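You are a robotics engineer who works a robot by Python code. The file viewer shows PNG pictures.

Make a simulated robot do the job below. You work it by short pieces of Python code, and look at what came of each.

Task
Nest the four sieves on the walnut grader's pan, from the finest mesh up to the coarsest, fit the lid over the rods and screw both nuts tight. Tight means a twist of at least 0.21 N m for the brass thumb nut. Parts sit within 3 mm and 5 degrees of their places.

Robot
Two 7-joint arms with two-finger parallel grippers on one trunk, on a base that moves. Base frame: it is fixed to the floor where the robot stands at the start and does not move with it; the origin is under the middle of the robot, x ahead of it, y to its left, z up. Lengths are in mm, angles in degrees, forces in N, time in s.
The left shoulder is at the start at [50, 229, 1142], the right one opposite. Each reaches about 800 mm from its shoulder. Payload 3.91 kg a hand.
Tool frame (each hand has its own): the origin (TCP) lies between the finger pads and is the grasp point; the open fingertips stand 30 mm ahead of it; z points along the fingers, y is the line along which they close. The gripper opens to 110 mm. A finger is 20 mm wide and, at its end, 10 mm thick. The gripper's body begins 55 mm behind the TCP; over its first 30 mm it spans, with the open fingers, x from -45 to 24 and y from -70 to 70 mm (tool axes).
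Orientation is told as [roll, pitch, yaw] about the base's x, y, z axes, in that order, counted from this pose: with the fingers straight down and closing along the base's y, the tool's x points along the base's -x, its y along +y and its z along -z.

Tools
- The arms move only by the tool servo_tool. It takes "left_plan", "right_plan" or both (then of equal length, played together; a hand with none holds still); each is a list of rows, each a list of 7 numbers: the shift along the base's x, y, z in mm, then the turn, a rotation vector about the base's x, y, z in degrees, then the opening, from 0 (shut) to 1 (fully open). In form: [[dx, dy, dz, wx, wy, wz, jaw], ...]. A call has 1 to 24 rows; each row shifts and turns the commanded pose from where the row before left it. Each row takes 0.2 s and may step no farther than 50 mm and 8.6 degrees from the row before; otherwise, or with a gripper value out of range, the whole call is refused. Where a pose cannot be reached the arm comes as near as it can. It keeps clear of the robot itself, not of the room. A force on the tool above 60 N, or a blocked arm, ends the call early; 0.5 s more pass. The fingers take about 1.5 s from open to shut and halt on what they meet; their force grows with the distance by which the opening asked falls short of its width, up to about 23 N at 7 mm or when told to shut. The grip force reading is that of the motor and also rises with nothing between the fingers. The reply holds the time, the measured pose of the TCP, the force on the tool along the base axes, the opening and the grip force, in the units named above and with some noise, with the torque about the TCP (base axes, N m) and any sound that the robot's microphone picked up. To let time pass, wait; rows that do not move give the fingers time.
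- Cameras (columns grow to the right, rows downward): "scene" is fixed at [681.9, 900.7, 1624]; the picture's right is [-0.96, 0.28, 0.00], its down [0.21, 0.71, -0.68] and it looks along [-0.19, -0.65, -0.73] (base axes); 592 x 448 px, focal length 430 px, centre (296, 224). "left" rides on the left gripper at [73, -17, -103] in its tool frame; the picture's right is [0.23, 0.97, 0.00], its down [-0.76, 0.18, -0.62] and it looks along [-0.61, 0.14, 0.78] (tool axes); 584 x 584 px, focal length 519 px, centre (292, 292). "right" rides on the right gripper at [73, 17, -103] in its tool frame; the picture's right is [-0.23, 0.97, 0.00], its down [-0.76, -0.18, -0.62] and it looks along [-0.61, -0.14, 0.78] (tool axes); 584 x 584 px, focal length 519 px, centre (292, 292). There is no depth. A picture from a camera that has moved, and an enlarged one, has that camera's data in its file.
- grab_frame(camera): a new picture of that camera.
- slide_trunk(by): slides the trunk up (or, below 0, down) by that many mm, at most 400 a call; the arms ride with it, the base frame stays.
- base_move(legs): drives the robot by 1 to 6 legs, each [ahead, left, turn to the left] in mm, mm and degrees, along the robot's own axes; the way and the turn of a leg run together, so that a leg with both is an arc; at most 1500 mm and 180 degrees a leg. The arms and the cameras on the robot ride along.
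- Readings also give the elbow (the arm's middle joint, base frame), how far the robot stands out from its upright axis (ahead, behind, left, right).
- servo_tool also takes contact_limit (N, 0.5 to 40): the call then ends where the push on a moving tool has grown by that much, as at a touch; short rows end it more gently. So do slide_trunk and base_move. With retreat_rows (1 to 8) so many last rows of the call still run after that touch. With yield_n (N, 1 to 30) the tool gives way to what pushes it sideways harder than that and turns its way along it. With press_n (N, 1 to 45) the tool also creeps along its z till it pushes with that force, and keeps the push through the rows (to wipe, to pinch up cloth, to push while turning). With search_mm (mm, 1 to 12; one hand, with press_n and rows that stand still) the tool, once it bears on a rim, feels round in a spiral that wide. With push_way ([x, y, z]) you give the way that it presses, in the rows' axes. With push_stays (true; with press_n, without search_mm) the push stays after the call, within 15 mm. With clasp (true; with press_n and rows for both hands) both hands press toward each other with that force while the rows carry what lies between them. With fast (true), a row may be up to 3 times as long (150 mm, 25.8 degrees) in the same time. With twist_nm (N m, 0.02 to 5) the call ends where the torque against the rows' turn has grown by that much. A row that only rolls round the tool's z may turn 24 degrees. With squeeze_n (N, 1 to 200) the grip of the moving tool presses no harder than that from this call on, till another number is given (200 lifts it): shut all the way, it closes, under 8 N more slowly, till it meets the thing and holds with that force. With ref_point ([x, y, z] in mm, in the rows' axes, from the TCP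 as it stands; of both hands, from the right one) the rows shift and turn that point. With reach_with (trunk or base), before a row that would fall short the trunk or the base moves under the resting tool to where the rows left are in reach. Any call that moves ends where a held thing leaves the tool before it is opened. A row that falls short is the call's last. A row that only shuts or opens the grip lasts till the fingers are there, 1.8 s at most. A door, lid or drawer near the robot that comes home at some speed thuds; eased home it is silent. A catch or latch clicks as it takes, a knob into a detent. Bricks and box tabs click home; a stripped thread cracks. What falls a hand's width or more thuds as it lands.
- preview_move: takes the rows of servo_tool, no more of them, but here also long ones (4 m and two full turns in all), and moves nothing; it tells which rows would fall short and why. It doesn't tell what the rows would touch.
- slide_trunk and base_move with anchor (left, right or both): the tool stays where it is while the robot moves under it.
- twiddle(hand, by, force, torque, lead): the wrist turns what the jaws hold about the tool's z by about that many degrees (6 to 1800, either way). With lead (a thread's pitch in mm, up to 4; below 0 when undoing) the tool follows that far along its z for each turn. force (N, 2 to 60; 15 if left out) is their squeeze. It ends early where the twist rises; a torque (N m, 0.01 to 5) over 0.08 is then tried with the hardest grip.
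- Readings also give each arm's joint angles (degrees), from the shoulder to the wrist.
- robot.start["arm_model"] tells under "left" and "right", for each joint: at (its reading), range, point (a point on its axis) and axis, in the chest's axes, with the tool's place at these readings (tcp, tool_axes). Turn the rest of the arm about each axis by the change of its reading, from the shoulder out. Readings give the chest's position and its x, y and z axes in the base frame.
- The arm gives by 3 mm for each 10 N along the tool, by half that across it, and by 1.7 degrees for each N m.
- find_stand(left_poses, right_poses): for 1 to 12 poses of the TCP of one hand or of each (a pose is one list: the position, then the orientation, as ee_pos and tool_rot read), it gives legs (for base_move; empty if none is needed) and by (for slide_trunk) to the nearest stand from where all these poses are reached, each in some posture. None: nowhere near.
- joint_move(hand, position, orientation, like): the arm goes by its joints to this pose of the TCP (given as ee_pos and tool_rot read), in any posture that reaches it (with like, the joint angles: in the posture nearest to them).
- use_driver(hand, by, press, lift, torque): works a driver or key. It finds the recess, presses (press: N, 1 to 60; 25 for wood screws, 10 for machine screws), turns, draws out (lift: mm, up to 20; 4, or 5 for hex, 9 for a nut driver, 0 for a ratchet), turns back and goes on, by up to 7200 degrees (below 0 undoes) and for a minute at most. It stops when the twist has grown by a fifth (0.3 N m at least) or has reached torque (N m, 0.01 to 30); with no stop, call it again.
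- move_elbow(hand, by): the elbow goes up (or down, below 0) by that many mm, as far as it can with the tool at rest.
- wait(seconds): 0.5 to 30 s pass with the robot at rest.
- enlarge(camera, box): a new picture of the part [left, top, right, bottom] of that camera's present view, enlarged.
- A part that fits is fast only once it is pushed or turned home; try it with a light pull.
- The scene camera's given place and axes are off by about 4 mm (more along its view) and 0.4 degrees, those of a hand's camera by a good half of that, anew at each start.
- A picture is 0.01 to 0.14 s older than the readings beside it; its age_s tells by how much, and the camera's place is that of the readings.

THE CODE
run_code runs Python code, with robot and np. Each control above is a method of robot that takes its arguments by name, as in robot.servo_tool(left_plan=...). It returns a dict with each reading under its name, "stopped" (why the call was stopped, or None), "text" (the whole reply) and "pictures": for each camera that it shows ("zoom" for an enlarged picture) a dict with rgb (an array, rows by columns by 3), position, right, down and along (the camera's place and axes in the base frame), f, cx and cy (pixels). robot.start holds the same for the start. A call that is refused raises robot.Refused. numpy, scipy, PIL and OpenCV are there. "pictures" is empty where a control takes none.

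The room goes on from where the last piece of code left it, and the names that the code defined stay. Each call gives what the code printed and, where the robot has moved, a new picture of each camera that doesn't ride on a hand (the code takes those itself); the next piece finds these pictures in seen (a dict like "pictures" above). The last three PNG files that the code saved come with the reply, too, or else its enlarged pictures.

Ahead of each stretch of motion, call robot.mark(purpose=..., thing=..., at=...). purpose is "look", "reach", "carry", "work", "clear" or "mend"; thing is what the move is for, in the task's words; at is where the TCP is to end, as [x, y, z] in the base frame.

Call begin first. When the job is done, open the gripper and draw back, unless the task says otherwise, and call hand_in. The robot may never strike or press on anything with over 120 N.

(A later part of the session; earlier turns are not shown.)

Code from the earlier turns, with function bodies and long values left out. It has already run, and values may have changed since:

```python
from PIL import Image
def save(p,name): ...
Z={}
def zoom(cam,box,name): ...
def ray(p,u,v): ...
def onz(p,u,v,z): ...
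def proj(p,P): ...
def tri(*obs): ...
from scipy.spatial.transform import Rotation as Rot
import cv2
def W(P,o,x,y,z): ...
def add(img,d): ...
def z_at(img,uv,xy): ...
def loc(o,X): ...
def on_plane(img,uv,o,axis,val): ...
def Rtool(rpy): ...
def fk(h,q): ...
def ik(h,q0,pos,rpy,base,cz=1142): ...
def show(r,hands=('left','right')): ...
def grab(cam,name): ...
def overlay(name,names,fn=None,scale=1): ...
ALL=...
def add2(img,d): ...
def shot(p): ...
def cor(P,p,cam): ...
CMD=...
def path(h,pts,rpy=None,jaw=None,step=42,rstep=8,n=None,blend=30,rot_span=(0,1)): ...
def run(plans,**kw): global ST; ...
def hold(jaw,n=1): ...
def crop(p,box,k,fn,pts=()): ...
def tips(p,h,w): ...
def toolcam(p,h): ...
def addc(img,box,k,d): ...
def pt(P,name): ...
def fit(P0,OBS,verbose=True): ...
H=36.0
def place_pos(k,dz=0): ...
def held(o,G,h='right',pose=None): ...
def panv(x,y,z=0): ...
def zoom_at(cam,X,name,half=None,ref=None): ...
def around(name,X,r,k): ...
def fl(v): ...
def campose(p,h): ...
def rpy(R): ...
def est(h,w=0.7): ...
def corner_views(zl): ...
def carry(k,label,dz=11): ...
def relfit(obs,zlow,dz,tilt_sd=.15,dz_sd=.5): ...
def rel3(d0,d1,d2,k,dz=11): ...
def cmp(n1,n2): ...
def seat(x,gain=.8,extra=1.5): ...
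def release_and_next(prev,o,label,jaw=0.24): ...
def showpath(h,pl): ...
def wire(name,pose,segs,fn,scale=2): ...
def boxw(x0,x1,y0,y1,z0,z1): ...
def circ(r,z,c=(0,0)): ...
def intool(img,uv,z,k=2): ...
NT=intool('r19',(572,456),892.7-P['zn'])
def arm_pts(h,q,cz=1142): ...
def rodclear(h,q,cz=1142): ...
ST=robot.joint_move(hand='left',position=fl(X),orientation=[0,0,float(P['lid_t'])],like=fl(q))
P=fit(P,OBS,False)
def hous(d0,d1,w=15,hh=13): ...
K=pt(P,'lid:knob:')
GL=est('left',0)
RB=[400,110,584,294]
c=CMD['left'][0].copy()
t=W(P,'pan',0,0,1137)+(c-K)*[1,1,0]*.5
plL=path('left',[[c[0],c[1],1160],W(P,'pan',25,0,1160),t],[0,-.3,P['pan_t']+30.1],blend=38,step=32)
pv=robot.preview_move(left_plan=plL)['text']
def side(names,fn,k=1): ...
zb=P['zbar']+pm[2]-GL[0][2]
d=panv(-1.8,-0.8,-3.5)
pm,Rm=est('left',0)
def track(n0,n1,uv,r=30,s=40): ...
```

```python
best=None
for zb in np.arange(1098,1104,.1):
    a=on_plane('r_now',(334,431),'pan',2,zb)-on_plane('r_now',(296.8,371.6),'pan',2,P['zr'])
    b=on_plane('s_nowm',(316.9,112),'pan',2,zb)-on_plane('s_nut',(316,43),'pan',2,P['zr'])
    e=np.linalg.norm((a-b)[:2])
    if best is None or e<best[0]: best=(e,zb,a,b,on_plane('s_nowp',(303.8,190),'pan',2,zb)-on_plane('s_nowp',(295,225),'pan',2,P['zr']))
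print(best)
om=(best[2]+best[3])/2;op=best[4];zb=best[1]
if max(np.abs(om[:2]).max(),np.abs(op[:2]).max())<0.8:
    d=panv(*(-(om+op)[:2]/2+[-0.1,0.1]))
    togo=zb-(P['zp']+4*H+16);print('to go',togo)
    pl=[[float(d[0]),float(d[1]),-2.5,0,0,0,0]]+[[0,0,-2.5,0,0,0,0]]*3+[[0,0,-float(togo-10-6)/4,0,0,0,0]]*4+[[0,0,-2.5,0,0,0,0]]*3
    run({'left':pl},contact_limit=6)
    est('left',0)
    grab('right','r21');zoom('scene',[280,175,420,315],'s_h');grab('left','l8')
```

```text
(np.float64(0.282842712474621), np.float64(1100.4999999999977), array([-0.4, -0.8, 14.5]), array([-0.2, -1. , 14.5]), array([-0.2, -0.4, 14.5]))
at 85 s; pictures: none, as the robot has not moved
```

```python
d=panv(0.1,0.7)
togo=zb-(P['zp']+4*H+16);print('to go',togo)
pl=[[float(d[0]),float(d[1]),-2.5,0,0,0,0]]+[[0,0,-2.5,0,0,0,0]]*3+[[0,0,-float(togo-10-6)/4,0,0,0,0]]*4+[[0,0,-2.5,0,0,0,0]]*3
run({'left':pl},contact_limit=6)
est('left',0)
grab('right','r21');zoom('scene',[280,175,420,315],'s_h');grab('left','l8');
```

```text
to go 32.18569465754081
stopped: stopped in row 10 (left hand): the force on the tool changed by as much as was asked; the commanded pose now lies on the row's line, as far along as the tool got clock 88.0
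left ee_pos=[449.7, 467.1, 1107.8] tool_rot=[0.0, -0.5, 42.6] ft_force=[-0.6, -0.1, 0.0] ft_torque=[0.0, 0.01, 0.0] grip_width=30.6 gripper_force=23.6 joint angles=[124.6, 30.4, -122.6, 106.3, 115.5, -70.7, 93.2] elbow=[256.2, 677.3, 1387.8]
cmd {'left': array([ 449.7,  467.1, 1107.8])}
["left joints allow a turn about the tool's z of: [270.0, -90.0]", "stopped in row 10 (left hand): the force on the tool changed by as much as was asked; the commanded pose now lies on the row's line, as far along as the tool got"]
cam [ 450.6  468.8 1108.8] [-1.000e-02 -5.100e-01  4.259e+01] read [449.7, 467.1, 1107.8] [0.0, -0.5, 42.6] cmd [ 449.7  467.1 1107.8] [-0.  -0.5 42.6]
at 88 s; pictures: scene, r21.png, s_h.png, l8.png
```

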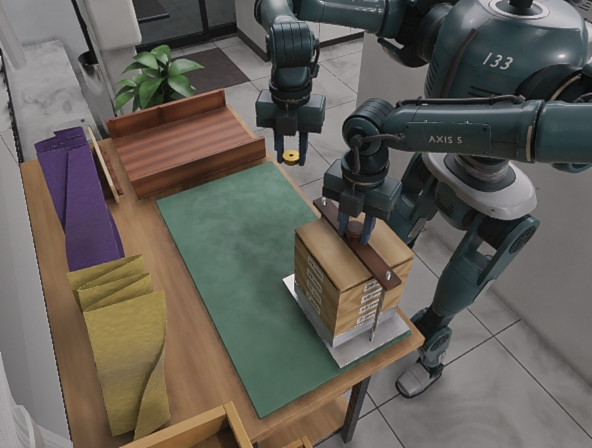

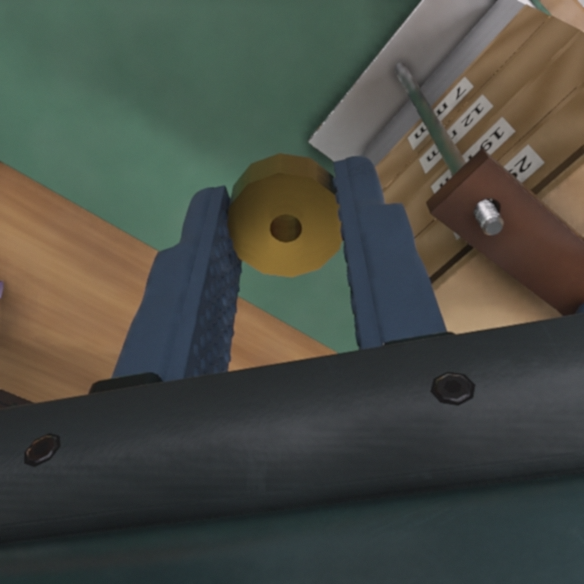

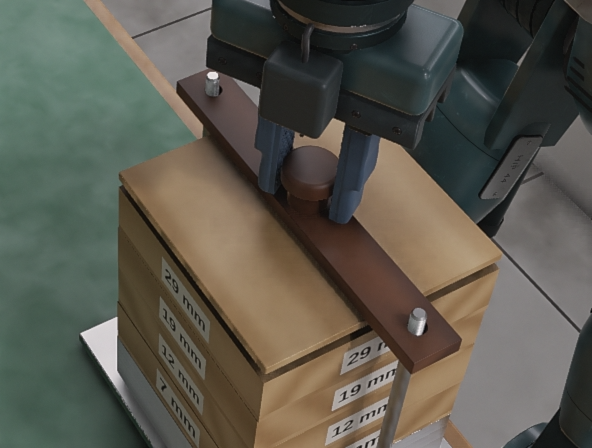

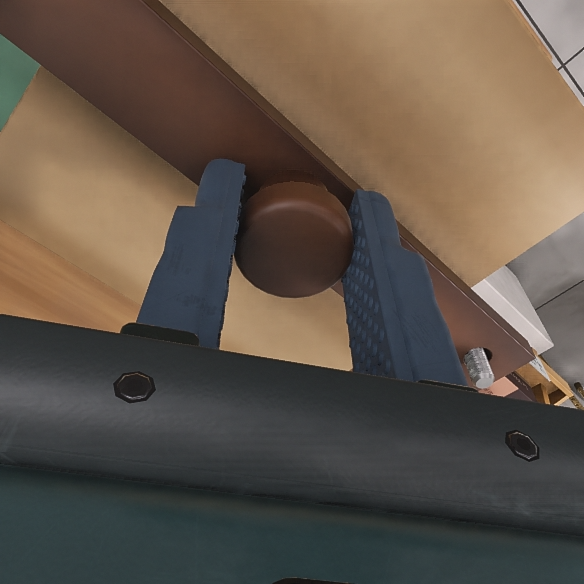

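```python
corner_views(P['zp']+4*H)
zoom('right',[410,130,584,304],'r_now2')
zoom('left',[440,310,540,410],'l_now2');
```

```text
at 88 s; pictures: a.png, r_now2.png, l_now2.png
```

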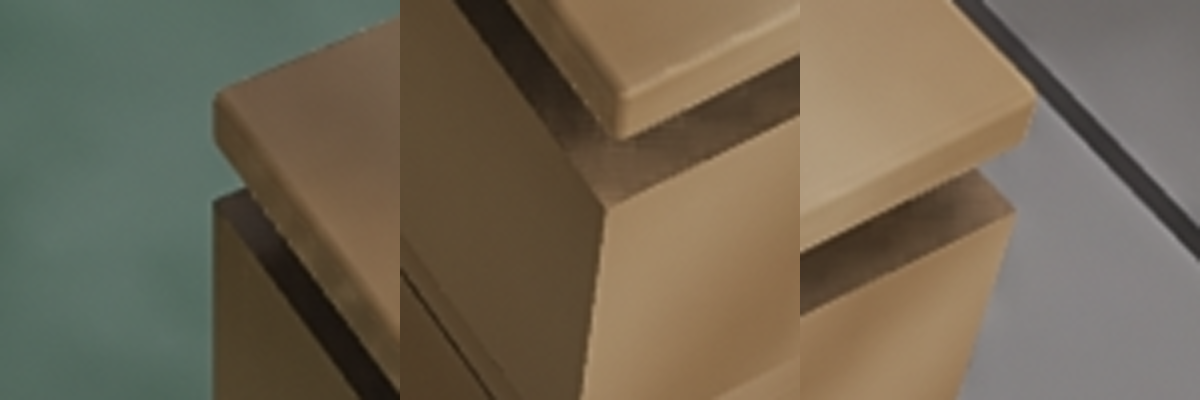

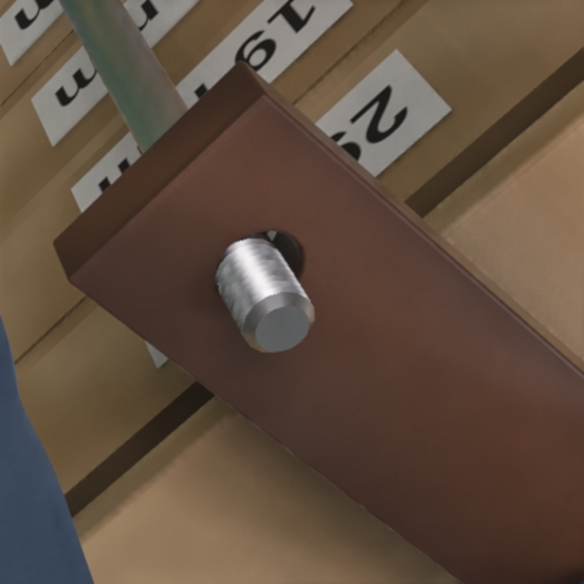

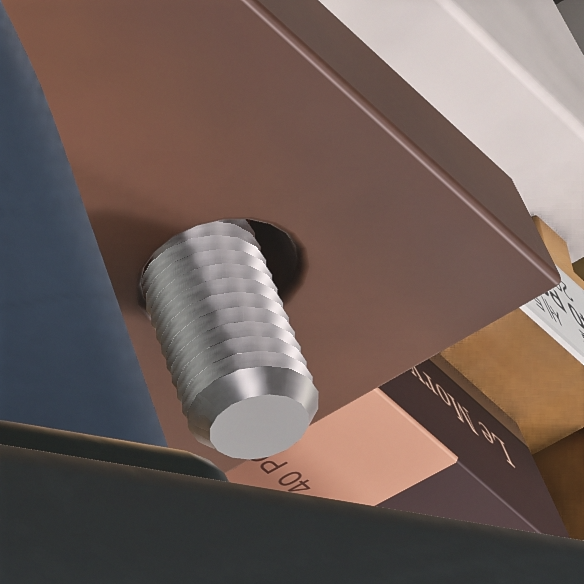

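```python
for dz in(4.5,6): rel3((0,-62),(12,-65),(11,-69),5,dz)
for zb in (1073,1074,1075):
    print(zb,on_plane('r_now2',(261,266),'pan',2,zb)-on_plane('r_now2',(283,329),'pan',2,P['zr']),on_plane('l_now2',(221,270),'pan',2,zb)-on_plane('l_now2',(260,426),'pan',2,P['zr']))
    print('   corners',(on_plane('r_now2',(265,95),'pan',2,zb)+on_plane('r_now2',(71,281),'pan',2,zb))/2-on_plane('r_now2',(283,329),'pan',2,P['zr']))
print((on_plane('r_now',(343,257),'pan',2,1100.5)+on_plane('r_now',(134,443),'pan',2,1100.5))/2-on_plane('r_now',(334,431),'pan',2,1100.5))
```

```text
dx dy dz rx ry rz [-1.21 -1.81  4.81 -0.08 -0.01  0.22] sd [0.22 0.25 0.37 0.1  0.1  0.07] [ 0.4  0.5 -0.1 -0.3 -0.3  0.  -0.6 -0.1  0.6]
dx dy dz rx ry rz [-0.79 -1.32  5.61 -0.05 -0.04  0.23] sd [0.22 0.25 0.37 0.1  0.1  0.07] [-0.5  0.  -0.2 -0.1  0.8 -0.1 -0.3 -0.3 -0.8]
1073 [ -1.4   0.3 -13. ] [ -1.    0.5 -13. ]
   corners [ -1.05 -16.5  -13.  ]
1074 [ -1.6  -0.4 -12. ] [ -1.4  -0.6 -12. ]
   corners [ -1.25 -17.1  -12.  ]
1075 [ -1.8  -1.  -11. ] [ -1.8  -1.7 -11. ]
   corners [ -1.4 -17.7 -11. ]
[  0.15 -17.     0.  ]
at 88 s; pictures: none, as the robot has not moved
```

```python
d=panv(1.05,0.9)
pl=[[float(d[0]),float(d[1]),0,0,0,-0.1,0],[0,0,-1,0,0,0,0]]+[[0,0,-2.2,0,0,0,0]]*3
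run({'left':pl},contact_limit=7)
est('left',0)
corner_views(P['zp']+4*H)
zoom('right',[410,130,584,304],'r_now2')
zoom('left',[440,310,540,410],'l_now2');
```

```text
stopped: None clock 89.3
left ee_pos=[450.9, 468.0, 1103.0] tool_rot=[0.0, -0.4, 42.6] ft_force=[-0.7, 0.9, 2.1] ft_torque=[0.04, 0.04, -0.02] grip_width=30.6 gripper_force=23.1 joint angles=[123.8, 30.3, -122.9, 106.2, 114.9, -70.1, 93.2] elbow=[256.2, 676.3, 1385.0]
cmd {'left': array([ 450.5,  468.2, 1100.2])}
["left joints allow a turn about the tool's z of: [270.0, -90.0]"]
cam [ 451.4  468.9 1102.5] [ 1.000e-02 -3.400e-01  4.271e+01] read [450.9, 468.0, 1103.0] [0.0, -0.4, 42.6] cmd [ 450.5  468.2 1100.2] [-0.  -0.5 42.5]
at 89 s; pictures: scene, a.png, r_now2.png, l_now2.png
```

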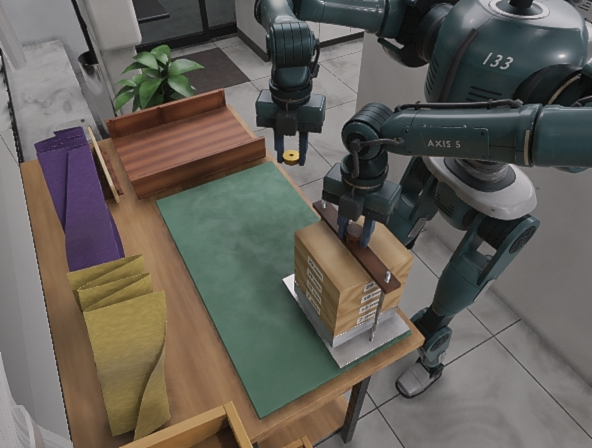

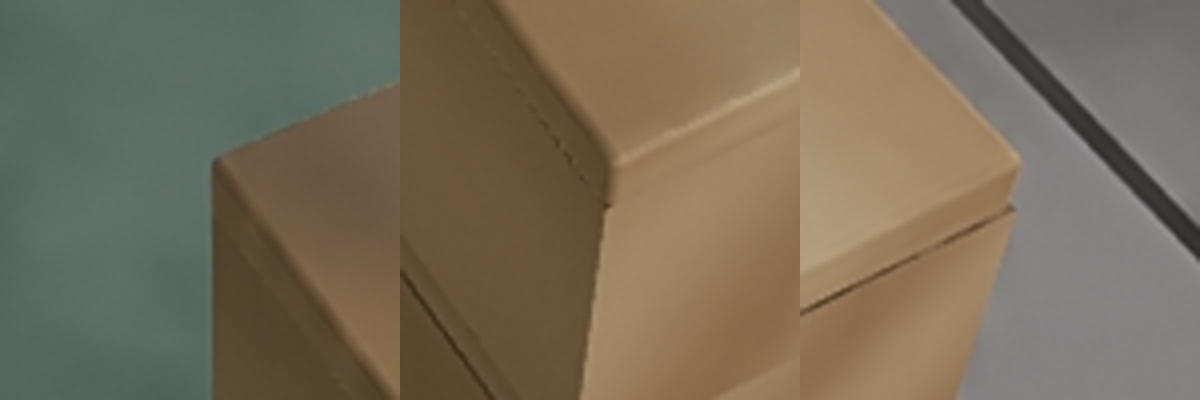

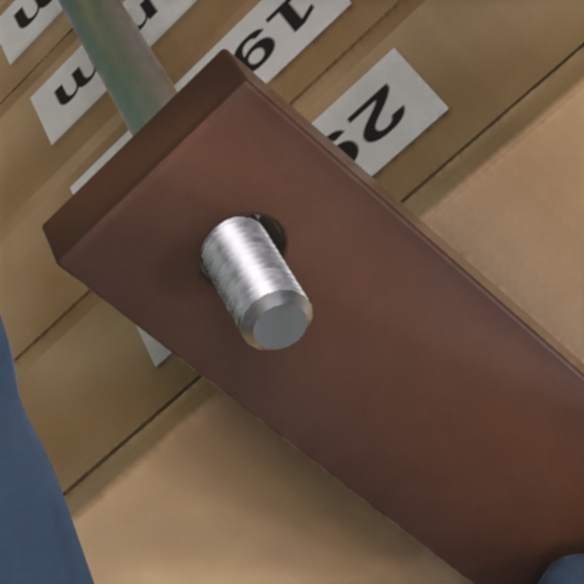

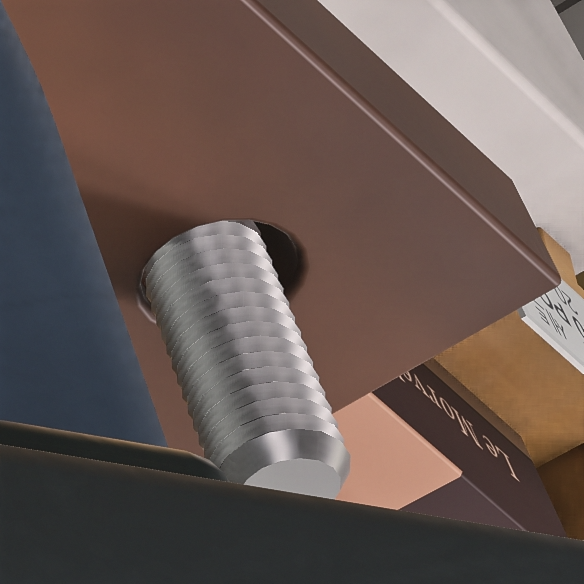

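```python
zoom('right',[410,130,584,304],'r_rodm')
LW=W(P,'pan',-110,75,1160)
robot.mark(purpose='clear',thing='lid',at=fl(LW))
run({'left':hold(0.46)})
c=CMD['left'][0].copy()
plL=path('left',[c+[0,0,50],LW],[0,0,P['pan_t']+42],jaw=.46,blend=25,step=32,rot_span=(.25,1))
RM=pt(P,'pan:rodt:-')
ecc=np.array([0.9,0.1,0])
YR=P['pan_t']+50
t=RM-Rtool([0,0,YR])@ecc+[0,0,39]+[1.0,0.3,0]
plR=hold(0,3)+path('right',[t+[0,0,24],t],[0,-.1,YR],jaw=0,blend=20,step=28)
n=max(len(plL),len(plR));plL+=hold(.46,n-len(plL));plR+=hold(0,n-len(plR))
showpath('left',plL);print();showpath('right',plR)
pv=robot.preview_move(left_plan=plL,right_plan=plR)['text'];print(pv)
robot.mark(purpose='carry',thing='brass thumb nut',at=fl(t-[0,0,7]))
if 'every row' in pv: run({'left':plL,'right':plR})
pm,Rm=est('right',0);est('left',.5)
grab('right','r22');overlay('r22',['pan:rodt:-','pan:rodb:-','pan:base:+-'],scale=2)
zoom_at('scene',RM,'s_n');overlay('s_n',['pan:rodt:-',np.array([RM[0],RM[1],pm[2]-NT[2]])],scale=2)
```

```text
stopped: None clock 90.5
left ee_pos=[451.4, 467.9, 1103.0] tool_rot=[0.0, -0.4, 42.6] ft_force=[-0.3, -0.4, 0.9] ft_torque=[-0.01, 0.02, 0.01] grip_width=50.5 gripper_force=0.0 joint angles=[123.8, 30.4, -122.8, 106.2, 114.9, -70.2, 93.3] elbow=[256.2, 676.3, 1385.0]
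cmd {'left': array([ 450.5,  468.2, 1100.2])}
["left joints allow a turn about the tool's z of: [270.0, -90.0]"]
[  -1    1 1110] [  -2    1 1131] [ -16   11 1151] [ -39   26 1154] [ -62   42 1156] [ -85   58 1158] [-102   70 1159] [-110   75 1160] [-110   75 1160] 
[  25 -177 1156] [  25 -177 1156] [  25 -177 1156] [  23 -169 1155] [  18 -151 1154] [  11 -127 1152] [   4 -104 1148] [   2  -96 1133] [   2  -96 1125] every row is in reach
stopped: None clock 92.8
left ee_pos=[329.1, 515.2, 1161.4] tool_rot=[0.1, 0.0, 54.9] ft_force=[0.8, 0.4, 0.4] ft_torque=[-0.01, -0.04, 0.0] grip_width=50.5 gripper_force=0.0 joint angles=[141.9, 51.7, -124.2, 129.7, 119.4, -79.5, 108.2] elbow=[138.8, 743.8, 1396.1]
right ee_pos=[474.8, 374.7, 1124.6] tool_rot=[0.0, 0.1, 63.0] ft_force=[-0.2, 0.1, -0.5] ft_torque=[-0.02, -0.01, 0.01] grip_width=29.1 gripper_force=22.6 joint angles=[99.1, 9.1, -88.0, 87.4, -81.1, 93.9, -152.0] elbow=[459.3, 74.3, 1291.7]
cmd {'left': array([ 328.2,  516.6, 1160. ]), 'right': array([ 474.8,  374.9, 1125. ])}
["left joints allow a turn about the tool's z of: [290.0, -70.0]", "right joints allow a turn about the tool's z of: [360.0, -20.0]"]
cam [ 472.8  375.  1124.8] [5.0e-02 1.7e-01 6.3e+01] read [474.8, 374.7, 1124.6] [0.0, 0.1, 63.0] cmd [ 474.8  374.9 1125. ] [-0.   -0.1  62.73]
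cam [ 328.5  515.5 1161.5] [ 0.1   0.06 54.9 ] read [329.1, 515.2, 1161.4] [0.1, 0.0, 54.9] cmd [ 328.2  516.6 1160. ] [ 0.    0.   54.73]
at 93 s; pictures: scene, r_rodm.png, r22.png, s_n.png
```

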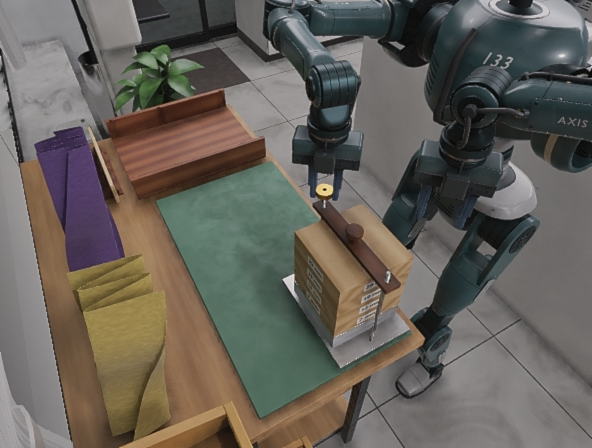

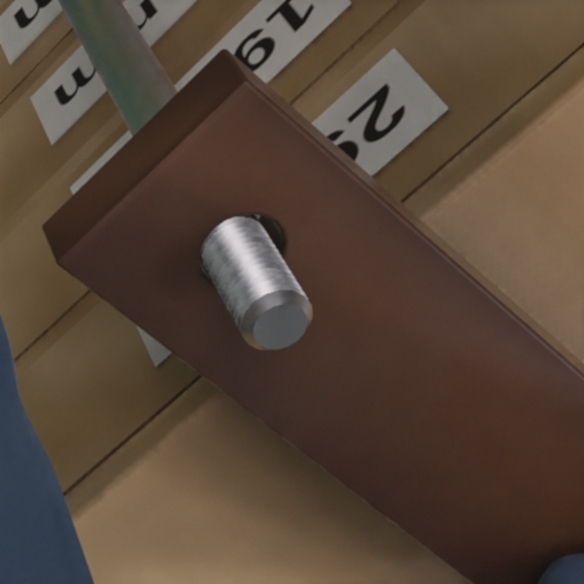

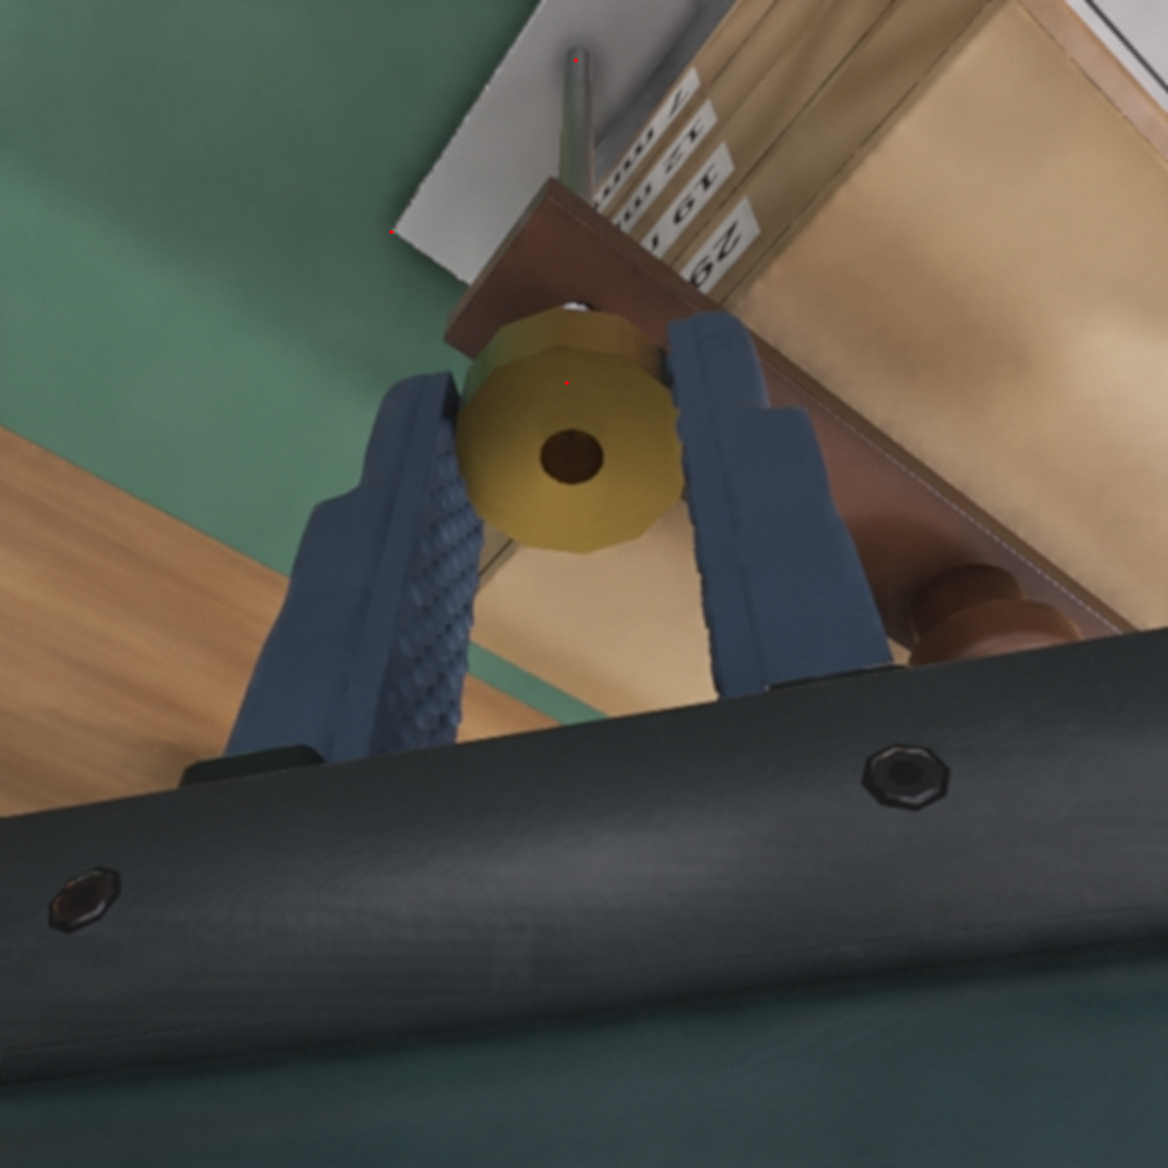

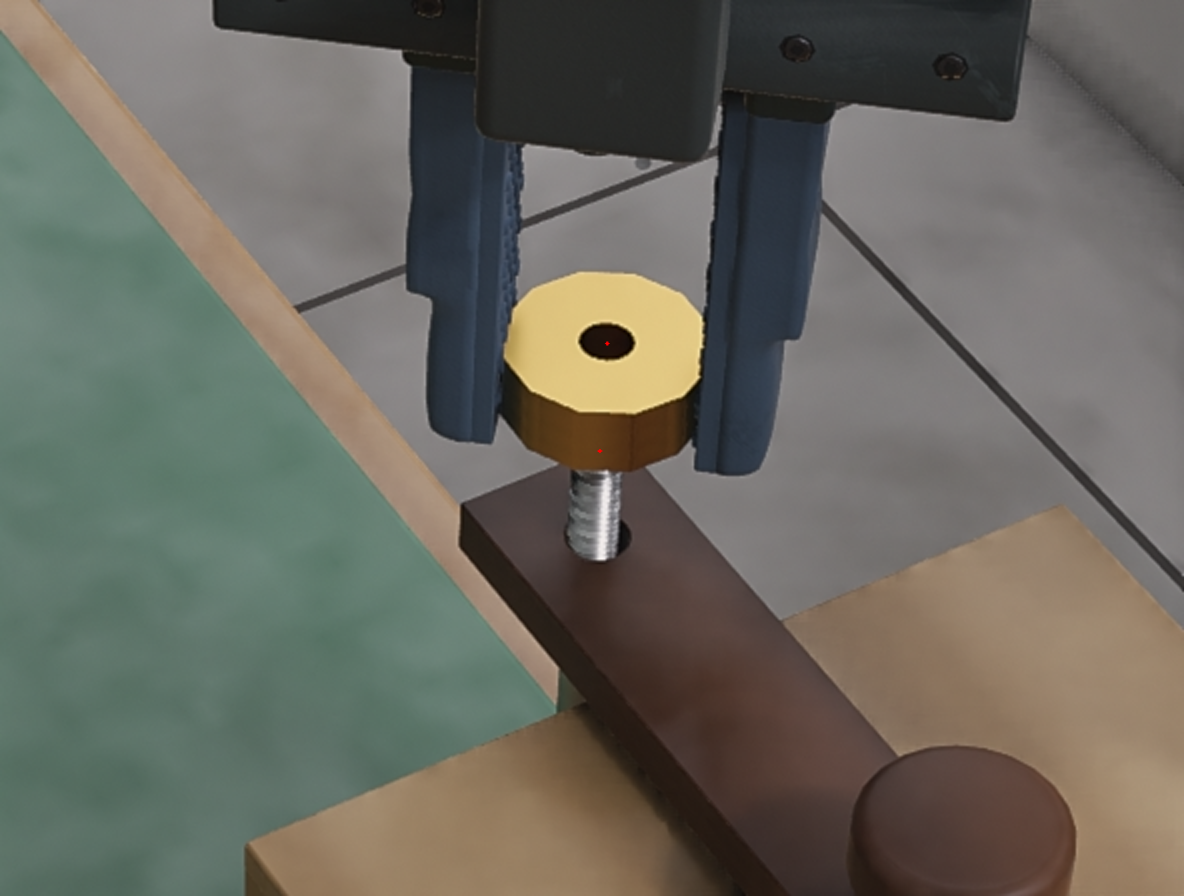

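```python
e=intool('r22',(574,303),56.5)-np.array([4*.974,4*.227,0]);print('rod in tool',e,'nut',intool('r22',(572,456),NT[2]))
print(on_plane('s_n',(607/2-.25,341.5/2-.25),'pan',2,pm[2]-NT[2]))
off=(e-NT)[:2];print(off)
if np.linalg.norm(off)<1.2:
    d=Rm@[off[0]*.5,off[1]*.5,0]
    z0=CMD['right'][0].copy()
    run({'right':[[float(d[0]),float(d[1]),-2.5,0,0,0,0]]+[[0,0,-1.5,0,0,0,0]]*10},contact_limit=4)
    est('right',0)
    grab('right','r23');zoom_at('scene',RM,'s_n');overlay('s_n',['pan:rodt:-'],scale=2)
```

```text
rod in tool [ 1.34446015  0.16316248 56.5       ] nut [ 1.27651431  0.15916179 16.33927727]
[-2.0000e-01 -9.6500e+01  1.1083e+03]
[0.11784581 0.00243108]
stopped: None clock 95.4
right ee_pos=[474.0, 375.1, 1107.0] tool_rot=[0.1, 0.2, 63.0] ft_force=[-0.7, 1.3, -2.0] ft_torque=[0.04, 0.02, 0.03] grip_width=29.1 gripper_force=22.9 joint angles=[97.5, 9.4, -89.2, 88.0, -82.6, 92.4, -151.9] elbow=[459.3, 75.6, 1281.7]
cmd {'right': array([ 474.7,  374.8, 1107.5])}
["right joints allow a turn about the tool's z of: [360.0, -20.0]"]
cam [ 472.6  374.3 1107.5] [ 0.11  0.16 63.13] read [474.0, 375.1, 1107.0] [0.1, 0.2, 63.0] cmd [ 474.7  374.8 1107.5] [-0.   -0.1  62.73]
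at 95 s; pictures: scene, r23.png, s_n.png
```

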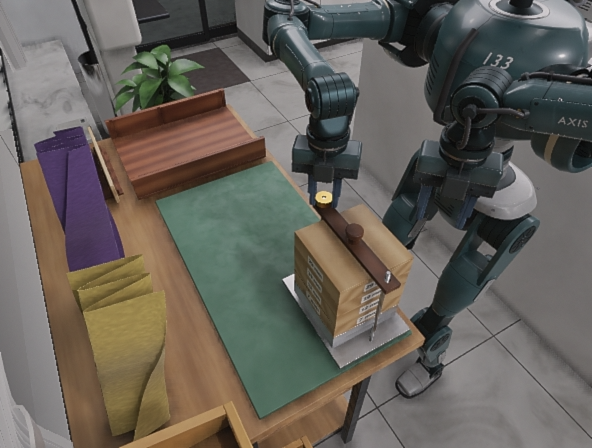

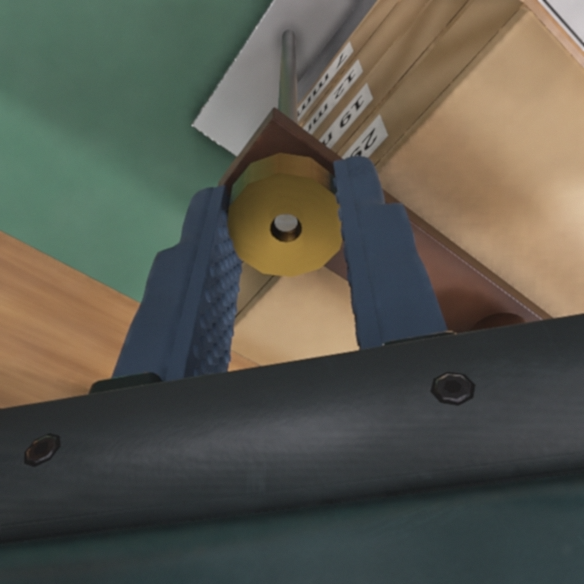

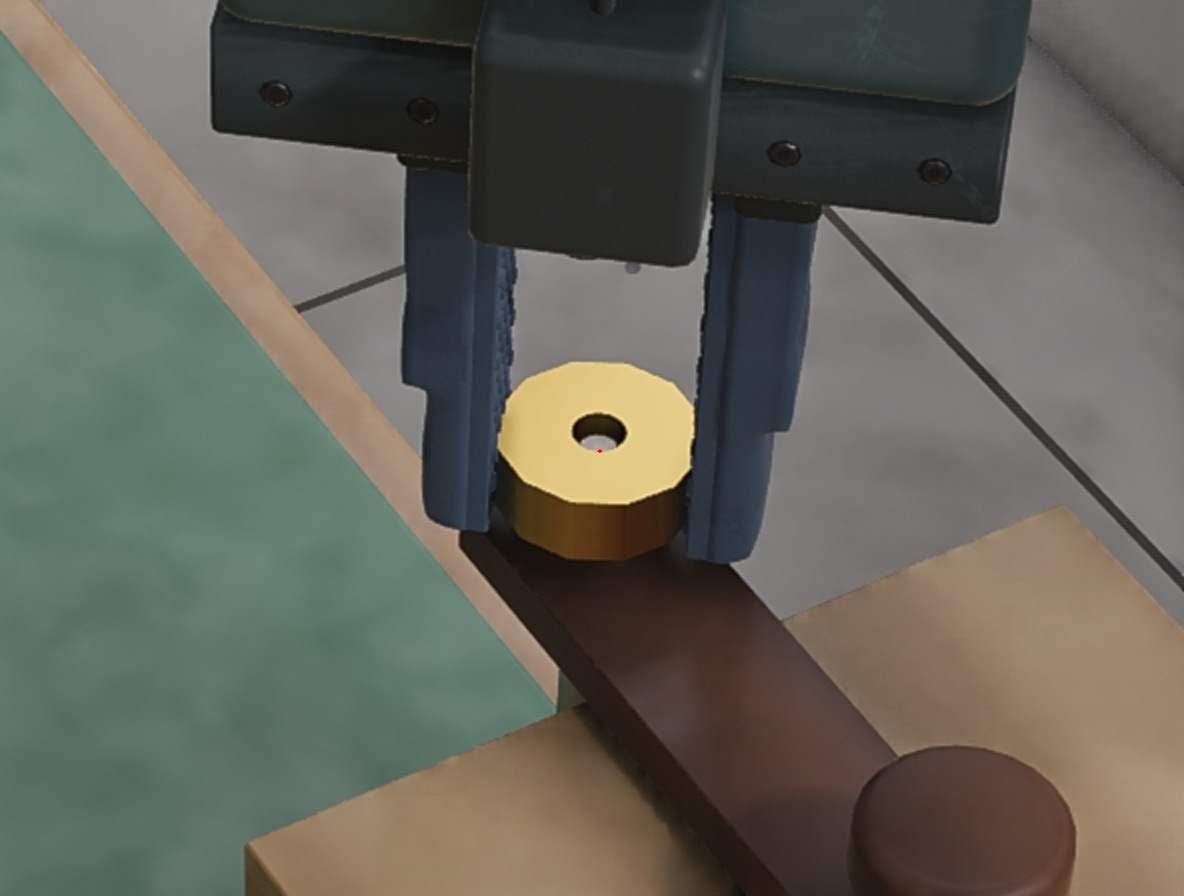

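```python
z0=CMD['right'][0].copy();R0c=CMD['right'][1].copy()
run({'right':[[0,0,-1.2,0,0,0,0]]*7},contact_limit=4)
est('right',0)
grab('right','r24');zoom_at('scene',RM,'s_n');overlay('s_n',['pan:rodt:-'],scale=2)
```

```text
stopped: stopped in row 3 (right hand): the force on the tool changed by as much as was asked; the commanded pose now lies on the row's line, as far along as the tool got clock 96.6
right ee_pos=[474.0, 375.1, 1107.0] tool_rot=[0.0, 0.2, 63.0] ft_force=[-0.2, 0.0, 0.7] ft_torque=[0.01, 0.07, 0.05] grip_width=29.1 gripper_force=23.5 joint angles=[97.4, 9.3, -89.2, 87.9, -82.6, 92.4, -151.9] elbow=[462.6, 76.4, 1281.8]
cmd {'right': array([ 474. ,  375.1, 1107. ])}
["right joints allow a turn about the tool's z of: [330.0, -20.0]", "stopped in row 3 (right hand): the force on the tool changed by as much as was asked; the commanded pose now lies on the row's line, as far along as the tool got"]
cam [ 472.5  374.4 1107.5] [ 0.09  0.16 63.12] read [474.0, 375.1, 1107.0] [0.0, 0.2, 63.0] cmd [ 474.   375.1 1107. ] [ 0.   0.2 63. ]
at 97 s; pictures: scene, r24.png, s_n.png
```

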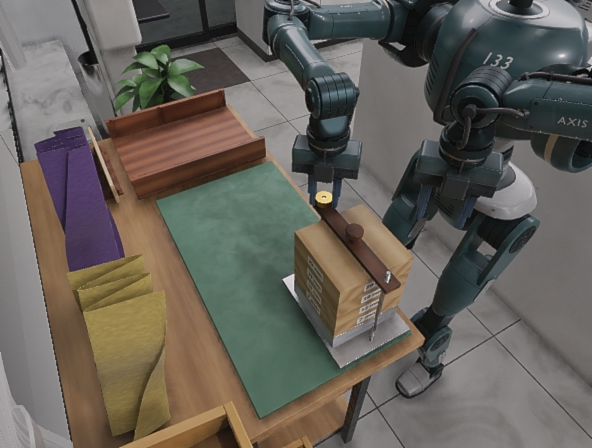

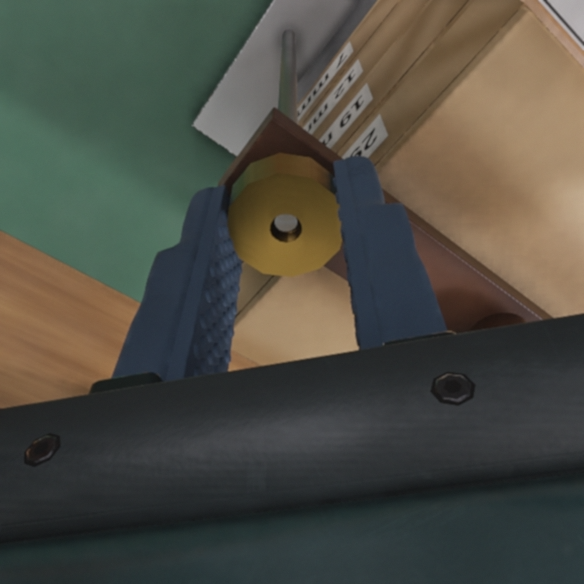

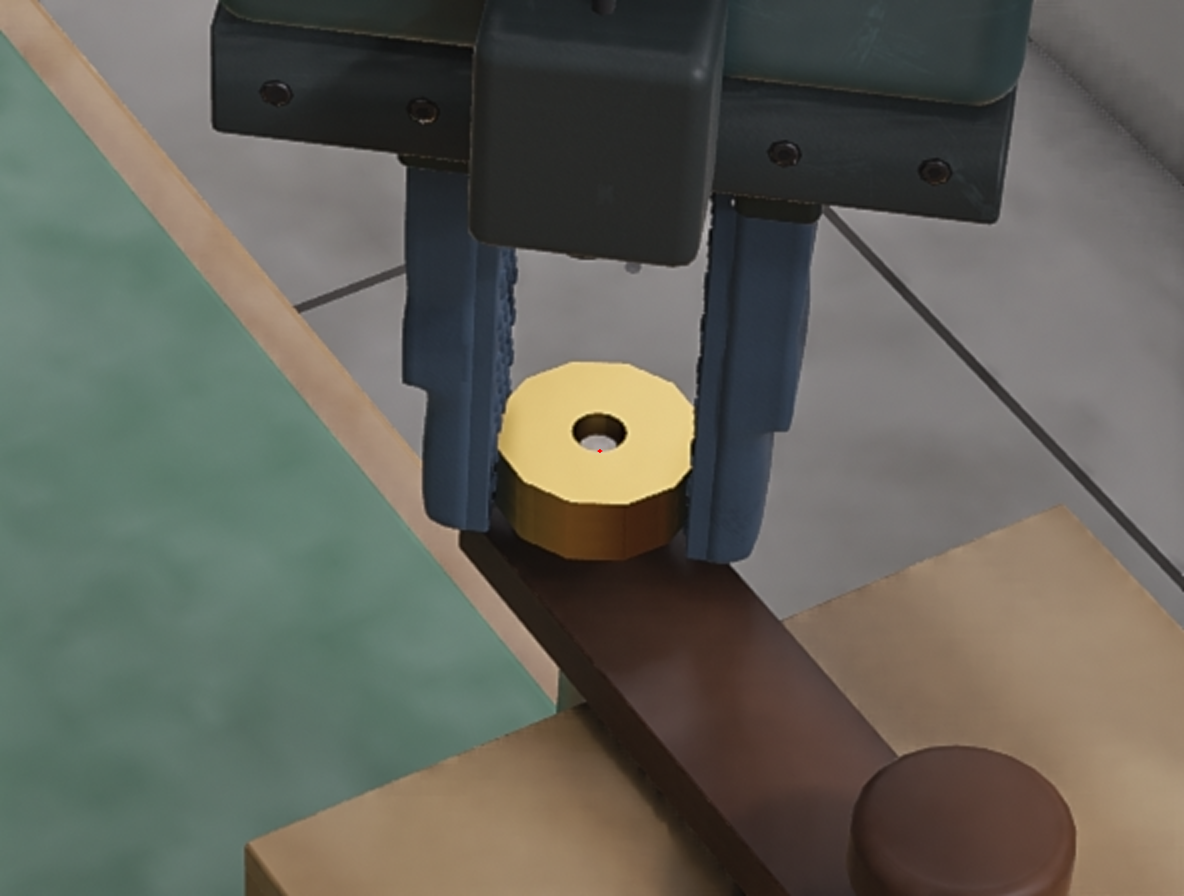

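```python
def stroke(h,deg,ecc,step=20,lead=1.25,pre=0):
    R=CMD[h][1];rows=[];n=int(np.ceil(abs(deg)/step));a=deg/n
    for i in range(n):
        R2=Rot.from_euler('z',-a,degrees=True).as_matrix()@R;d=(R-R2)@ecc;R=R2
        rows.append([float(d[0]),float(d[1]),-lead*a/360-(pre if i==0 else 0),0,0,-float(a),0])
    return rows
robot.mark(purpose='work',thing='brass thumb nut',at=fl([RM[0],RM[1],1102]))
try:
    run({'right':stroke('right',160,ecc,pre=.4)},twist_nm=0.2)
except robot.Refused as e: print('refused',e)
est('right',0)
grab('right','r25');zoom_at('scene',RM,'s_n');overlay('s_n',['pan:rodt:-'],scale=2)
```

```text
stopped: None clock 98.7
right ee_pos=[473.0, 373.1, 1106.1] tool_rot=[0.1, 0.2, -97.4] ft_force=[3.4, 1.7, 0.2] ft_torque=[-0.04, 0.05, 0.01] grip_width=29.1 gripper_force=22.8 joint angles=[103.0, 9.6, -96.0, 88.8, -77.2, 86.3, 8.0] elbow=[455.8, 73.1, 1310.5]
cmd {'right': array([ 473.3,  373.5, 1106. ])}
["right joints allow a turn about the tool's z of: [170.0, -180.0]"]
cam [ 473.5  372.3 1105.4] [ 7.000e-02  1.400e-01 -9.744e+01] read [473.0, 373.1, 1106.1] [0.1, 0.2, -97.4] cmd [ 473.3  373.5 1106. ] [  0.    0.2 -97. ]
at 99 s; pictures: scene, r25.png, s_n.png
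```

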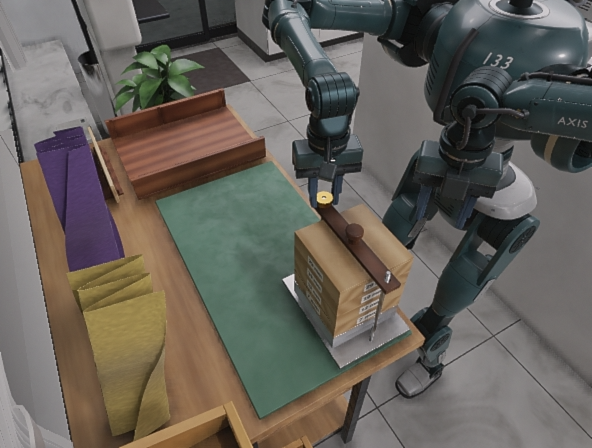

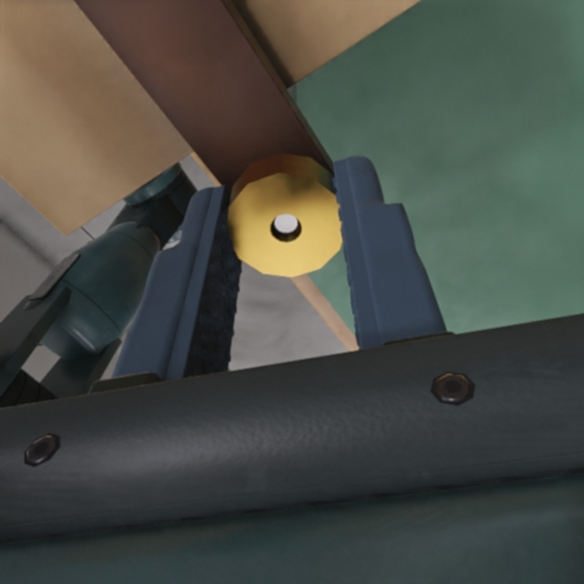

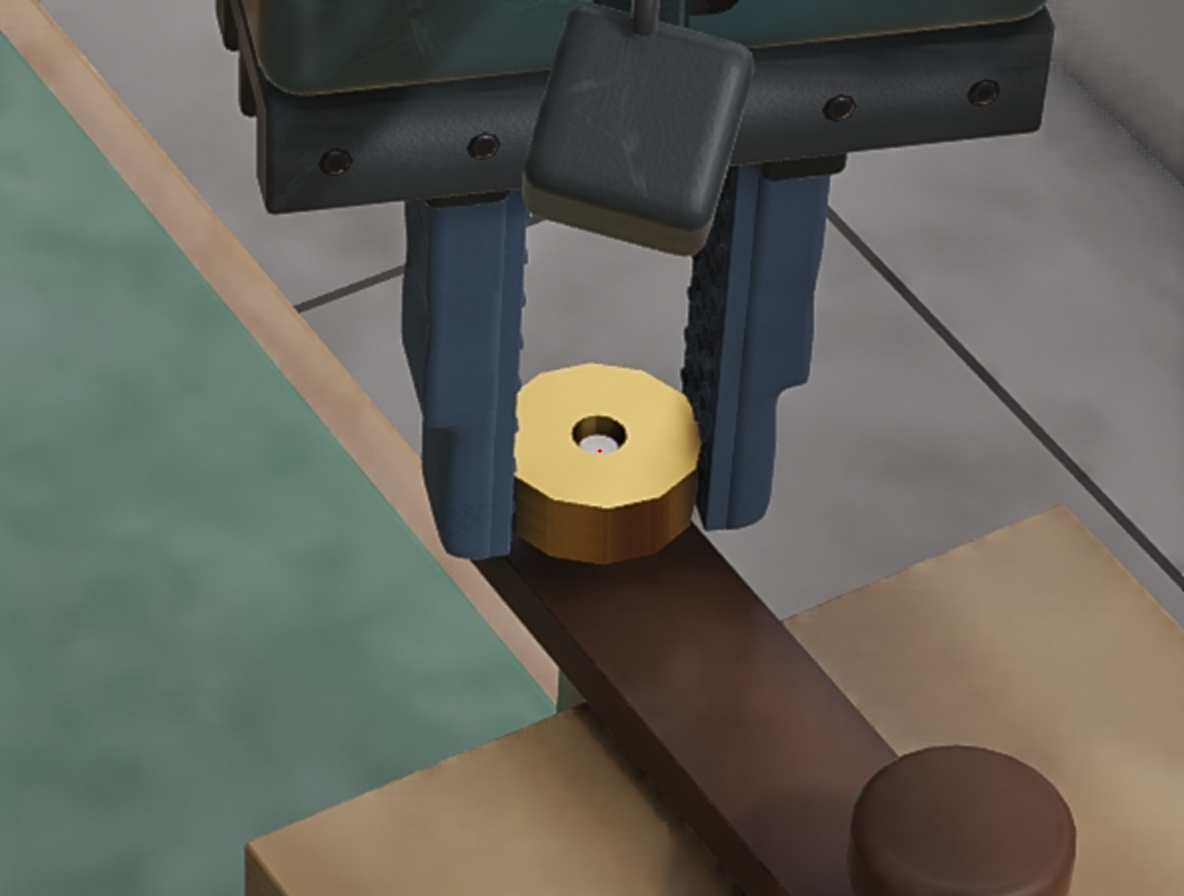

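```python
d=(np.array([473.85,374.35])-CMD['right'][0][:2])/6
run({'right':[[float(d[0]),float(d[1]),-1.25*20/360,0,0,-20,0]]*6},twist_nm=0.2)
assert not ST['stopped'] and np.linalg.norm(ST['right_ft_force'])<10
ST=robot.twiddle(hand='right',by=1800,force=15,torque=0.32,lead=1.25);print(ST['text'])
grab('right','r26');zoom_at('scene',RM,'s_n');overlay('s_n',['pan:rodt:-'],scale=2)
```

```text
stopped: None clock 100.4
right ee_pos=[473.2, 374.4, 1106.0] tool_rot=[0.0, 0.1, 142.9] ft_force=[-0.5, 3.2, 0.3] ft_torque=[-0.09, -0.04, 0.1] grip_width=29.1 gripper_force=23.0 joint angles=[110.7, 7.8, -105.4, 88.4, -68.9, 79.0, 125.4] elbow=[447.7, 77.5, 1346.3]
cmd {'right': array([ 473.8,  374.4, 1105.6])}
["right joints allow a turn about the tool's z of: [50.0, -300.0]"]
clock: 157.3
left_ee_pos: [329.2, 515.3, 1161.3]
left_tool_rot: [0.1, 0.0, 54.9]
left_ft_force: [0.5, -0.1, -1.0]
left_mean force: [-0.01, -0.18, -0.28]
left_ft_torque: [0.0, 0.0, -0.02]
left_grip_width: 50.5
left_gripper_force: 0.1
left_joint angles: [141.8, 51.7, -124.2, 129.7, 119.3, -79.3, 108.2]
left_elbow: [140.0, 742.7, 1394.2]
right_ee_pos: [473.4, 373.5, 1101.8]
right_tool_rot: [-0.2, -0.2, 112.8]
right_ft_force: [0.8, 0.0, -0.1]
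right_mean force: [0.34, 0.6, 0.0]
right_ft_torque: [0.0, 0.02, -0.03]
right_grip_width: 45.4
right_gripper_force: 0.0
right_joint angles: [95.3, 9.8, -87.5, 88.9, -84.9, 93.2, 158.8]
right_elbow: [461.4, 74.3, 1271.2]
trunk travel left (down, up): [-462.0, 41.0]
robot x, y, heading: [56.1, 252.8, 12.2]
stands out: [492.0, 295.0, 531.0, 315.0]
chest position: [57.8, 251.6, 1244.0]
chest axes: [[0.9767, 0.2146, 0.0], [-0.2146, 0.9767, -0.0002], [0.0, 0.0002, 1.0]]
fingers rolled: 1350.0
strokes: 10
at 157 s; pictures: scene, r26.png, s_n.png
```

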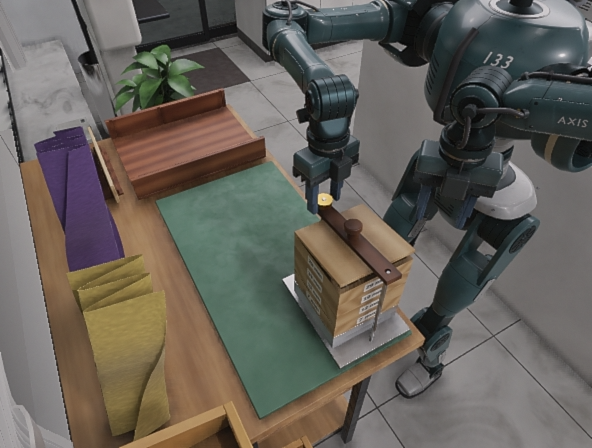

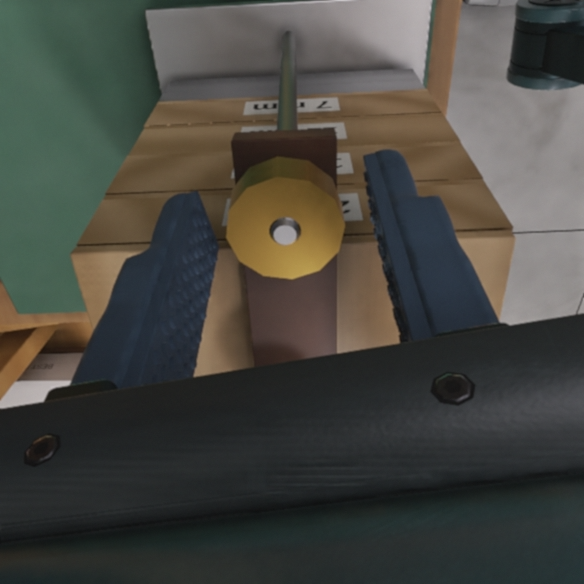

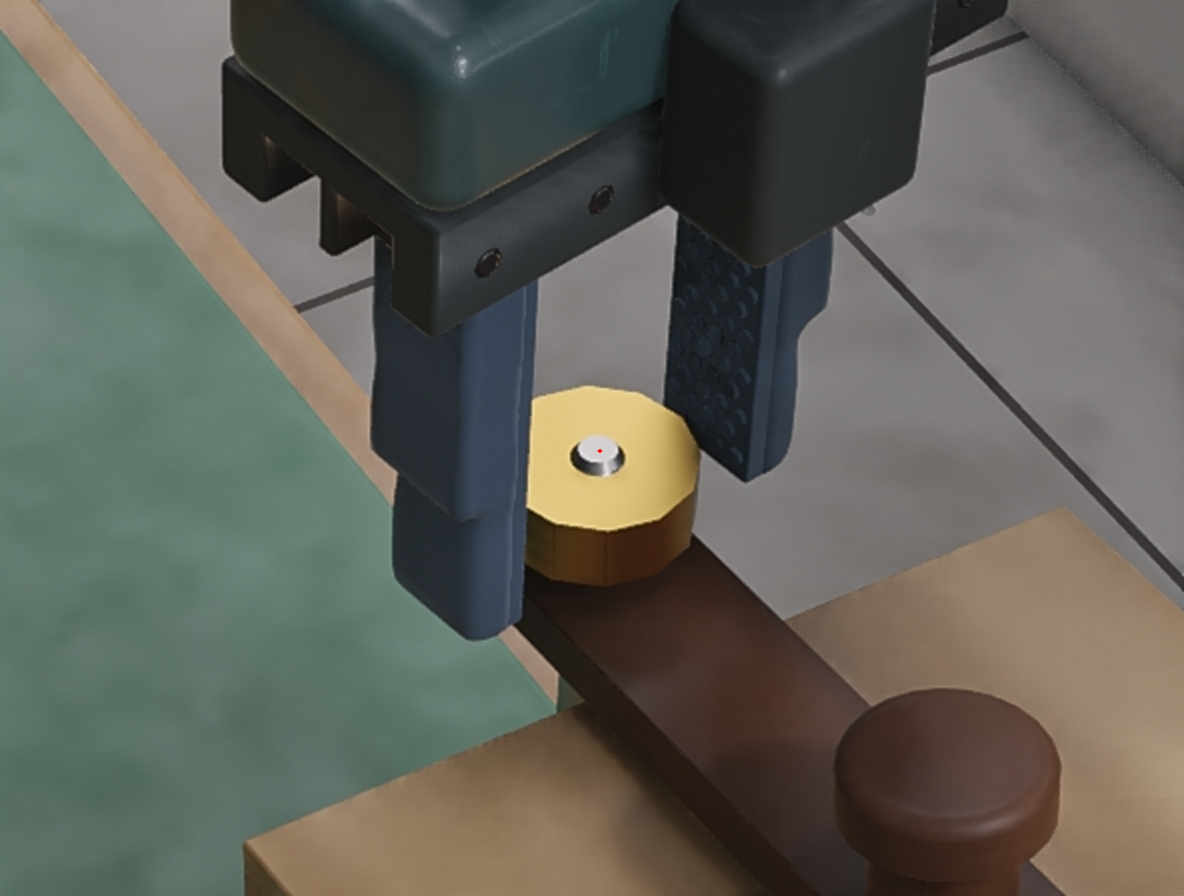

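```python
print(ST['stopped'])
zoom('scene',[280,175,430,375],'s_h');overlay('s_h',[n for n in ALL if n.startswith(('pan:base','pan:rod'))],scale=2)
zoom_at('scene',pt(P,'pan:rodt:+'),'s_nowp');overlay('s_nowp',['pan:rodt:+'],scale=2)
corner_views(P['zp']+4*H)
```

```text
None
at 157 s; pictures: s_h.png, s_nowp.png, a.png
```

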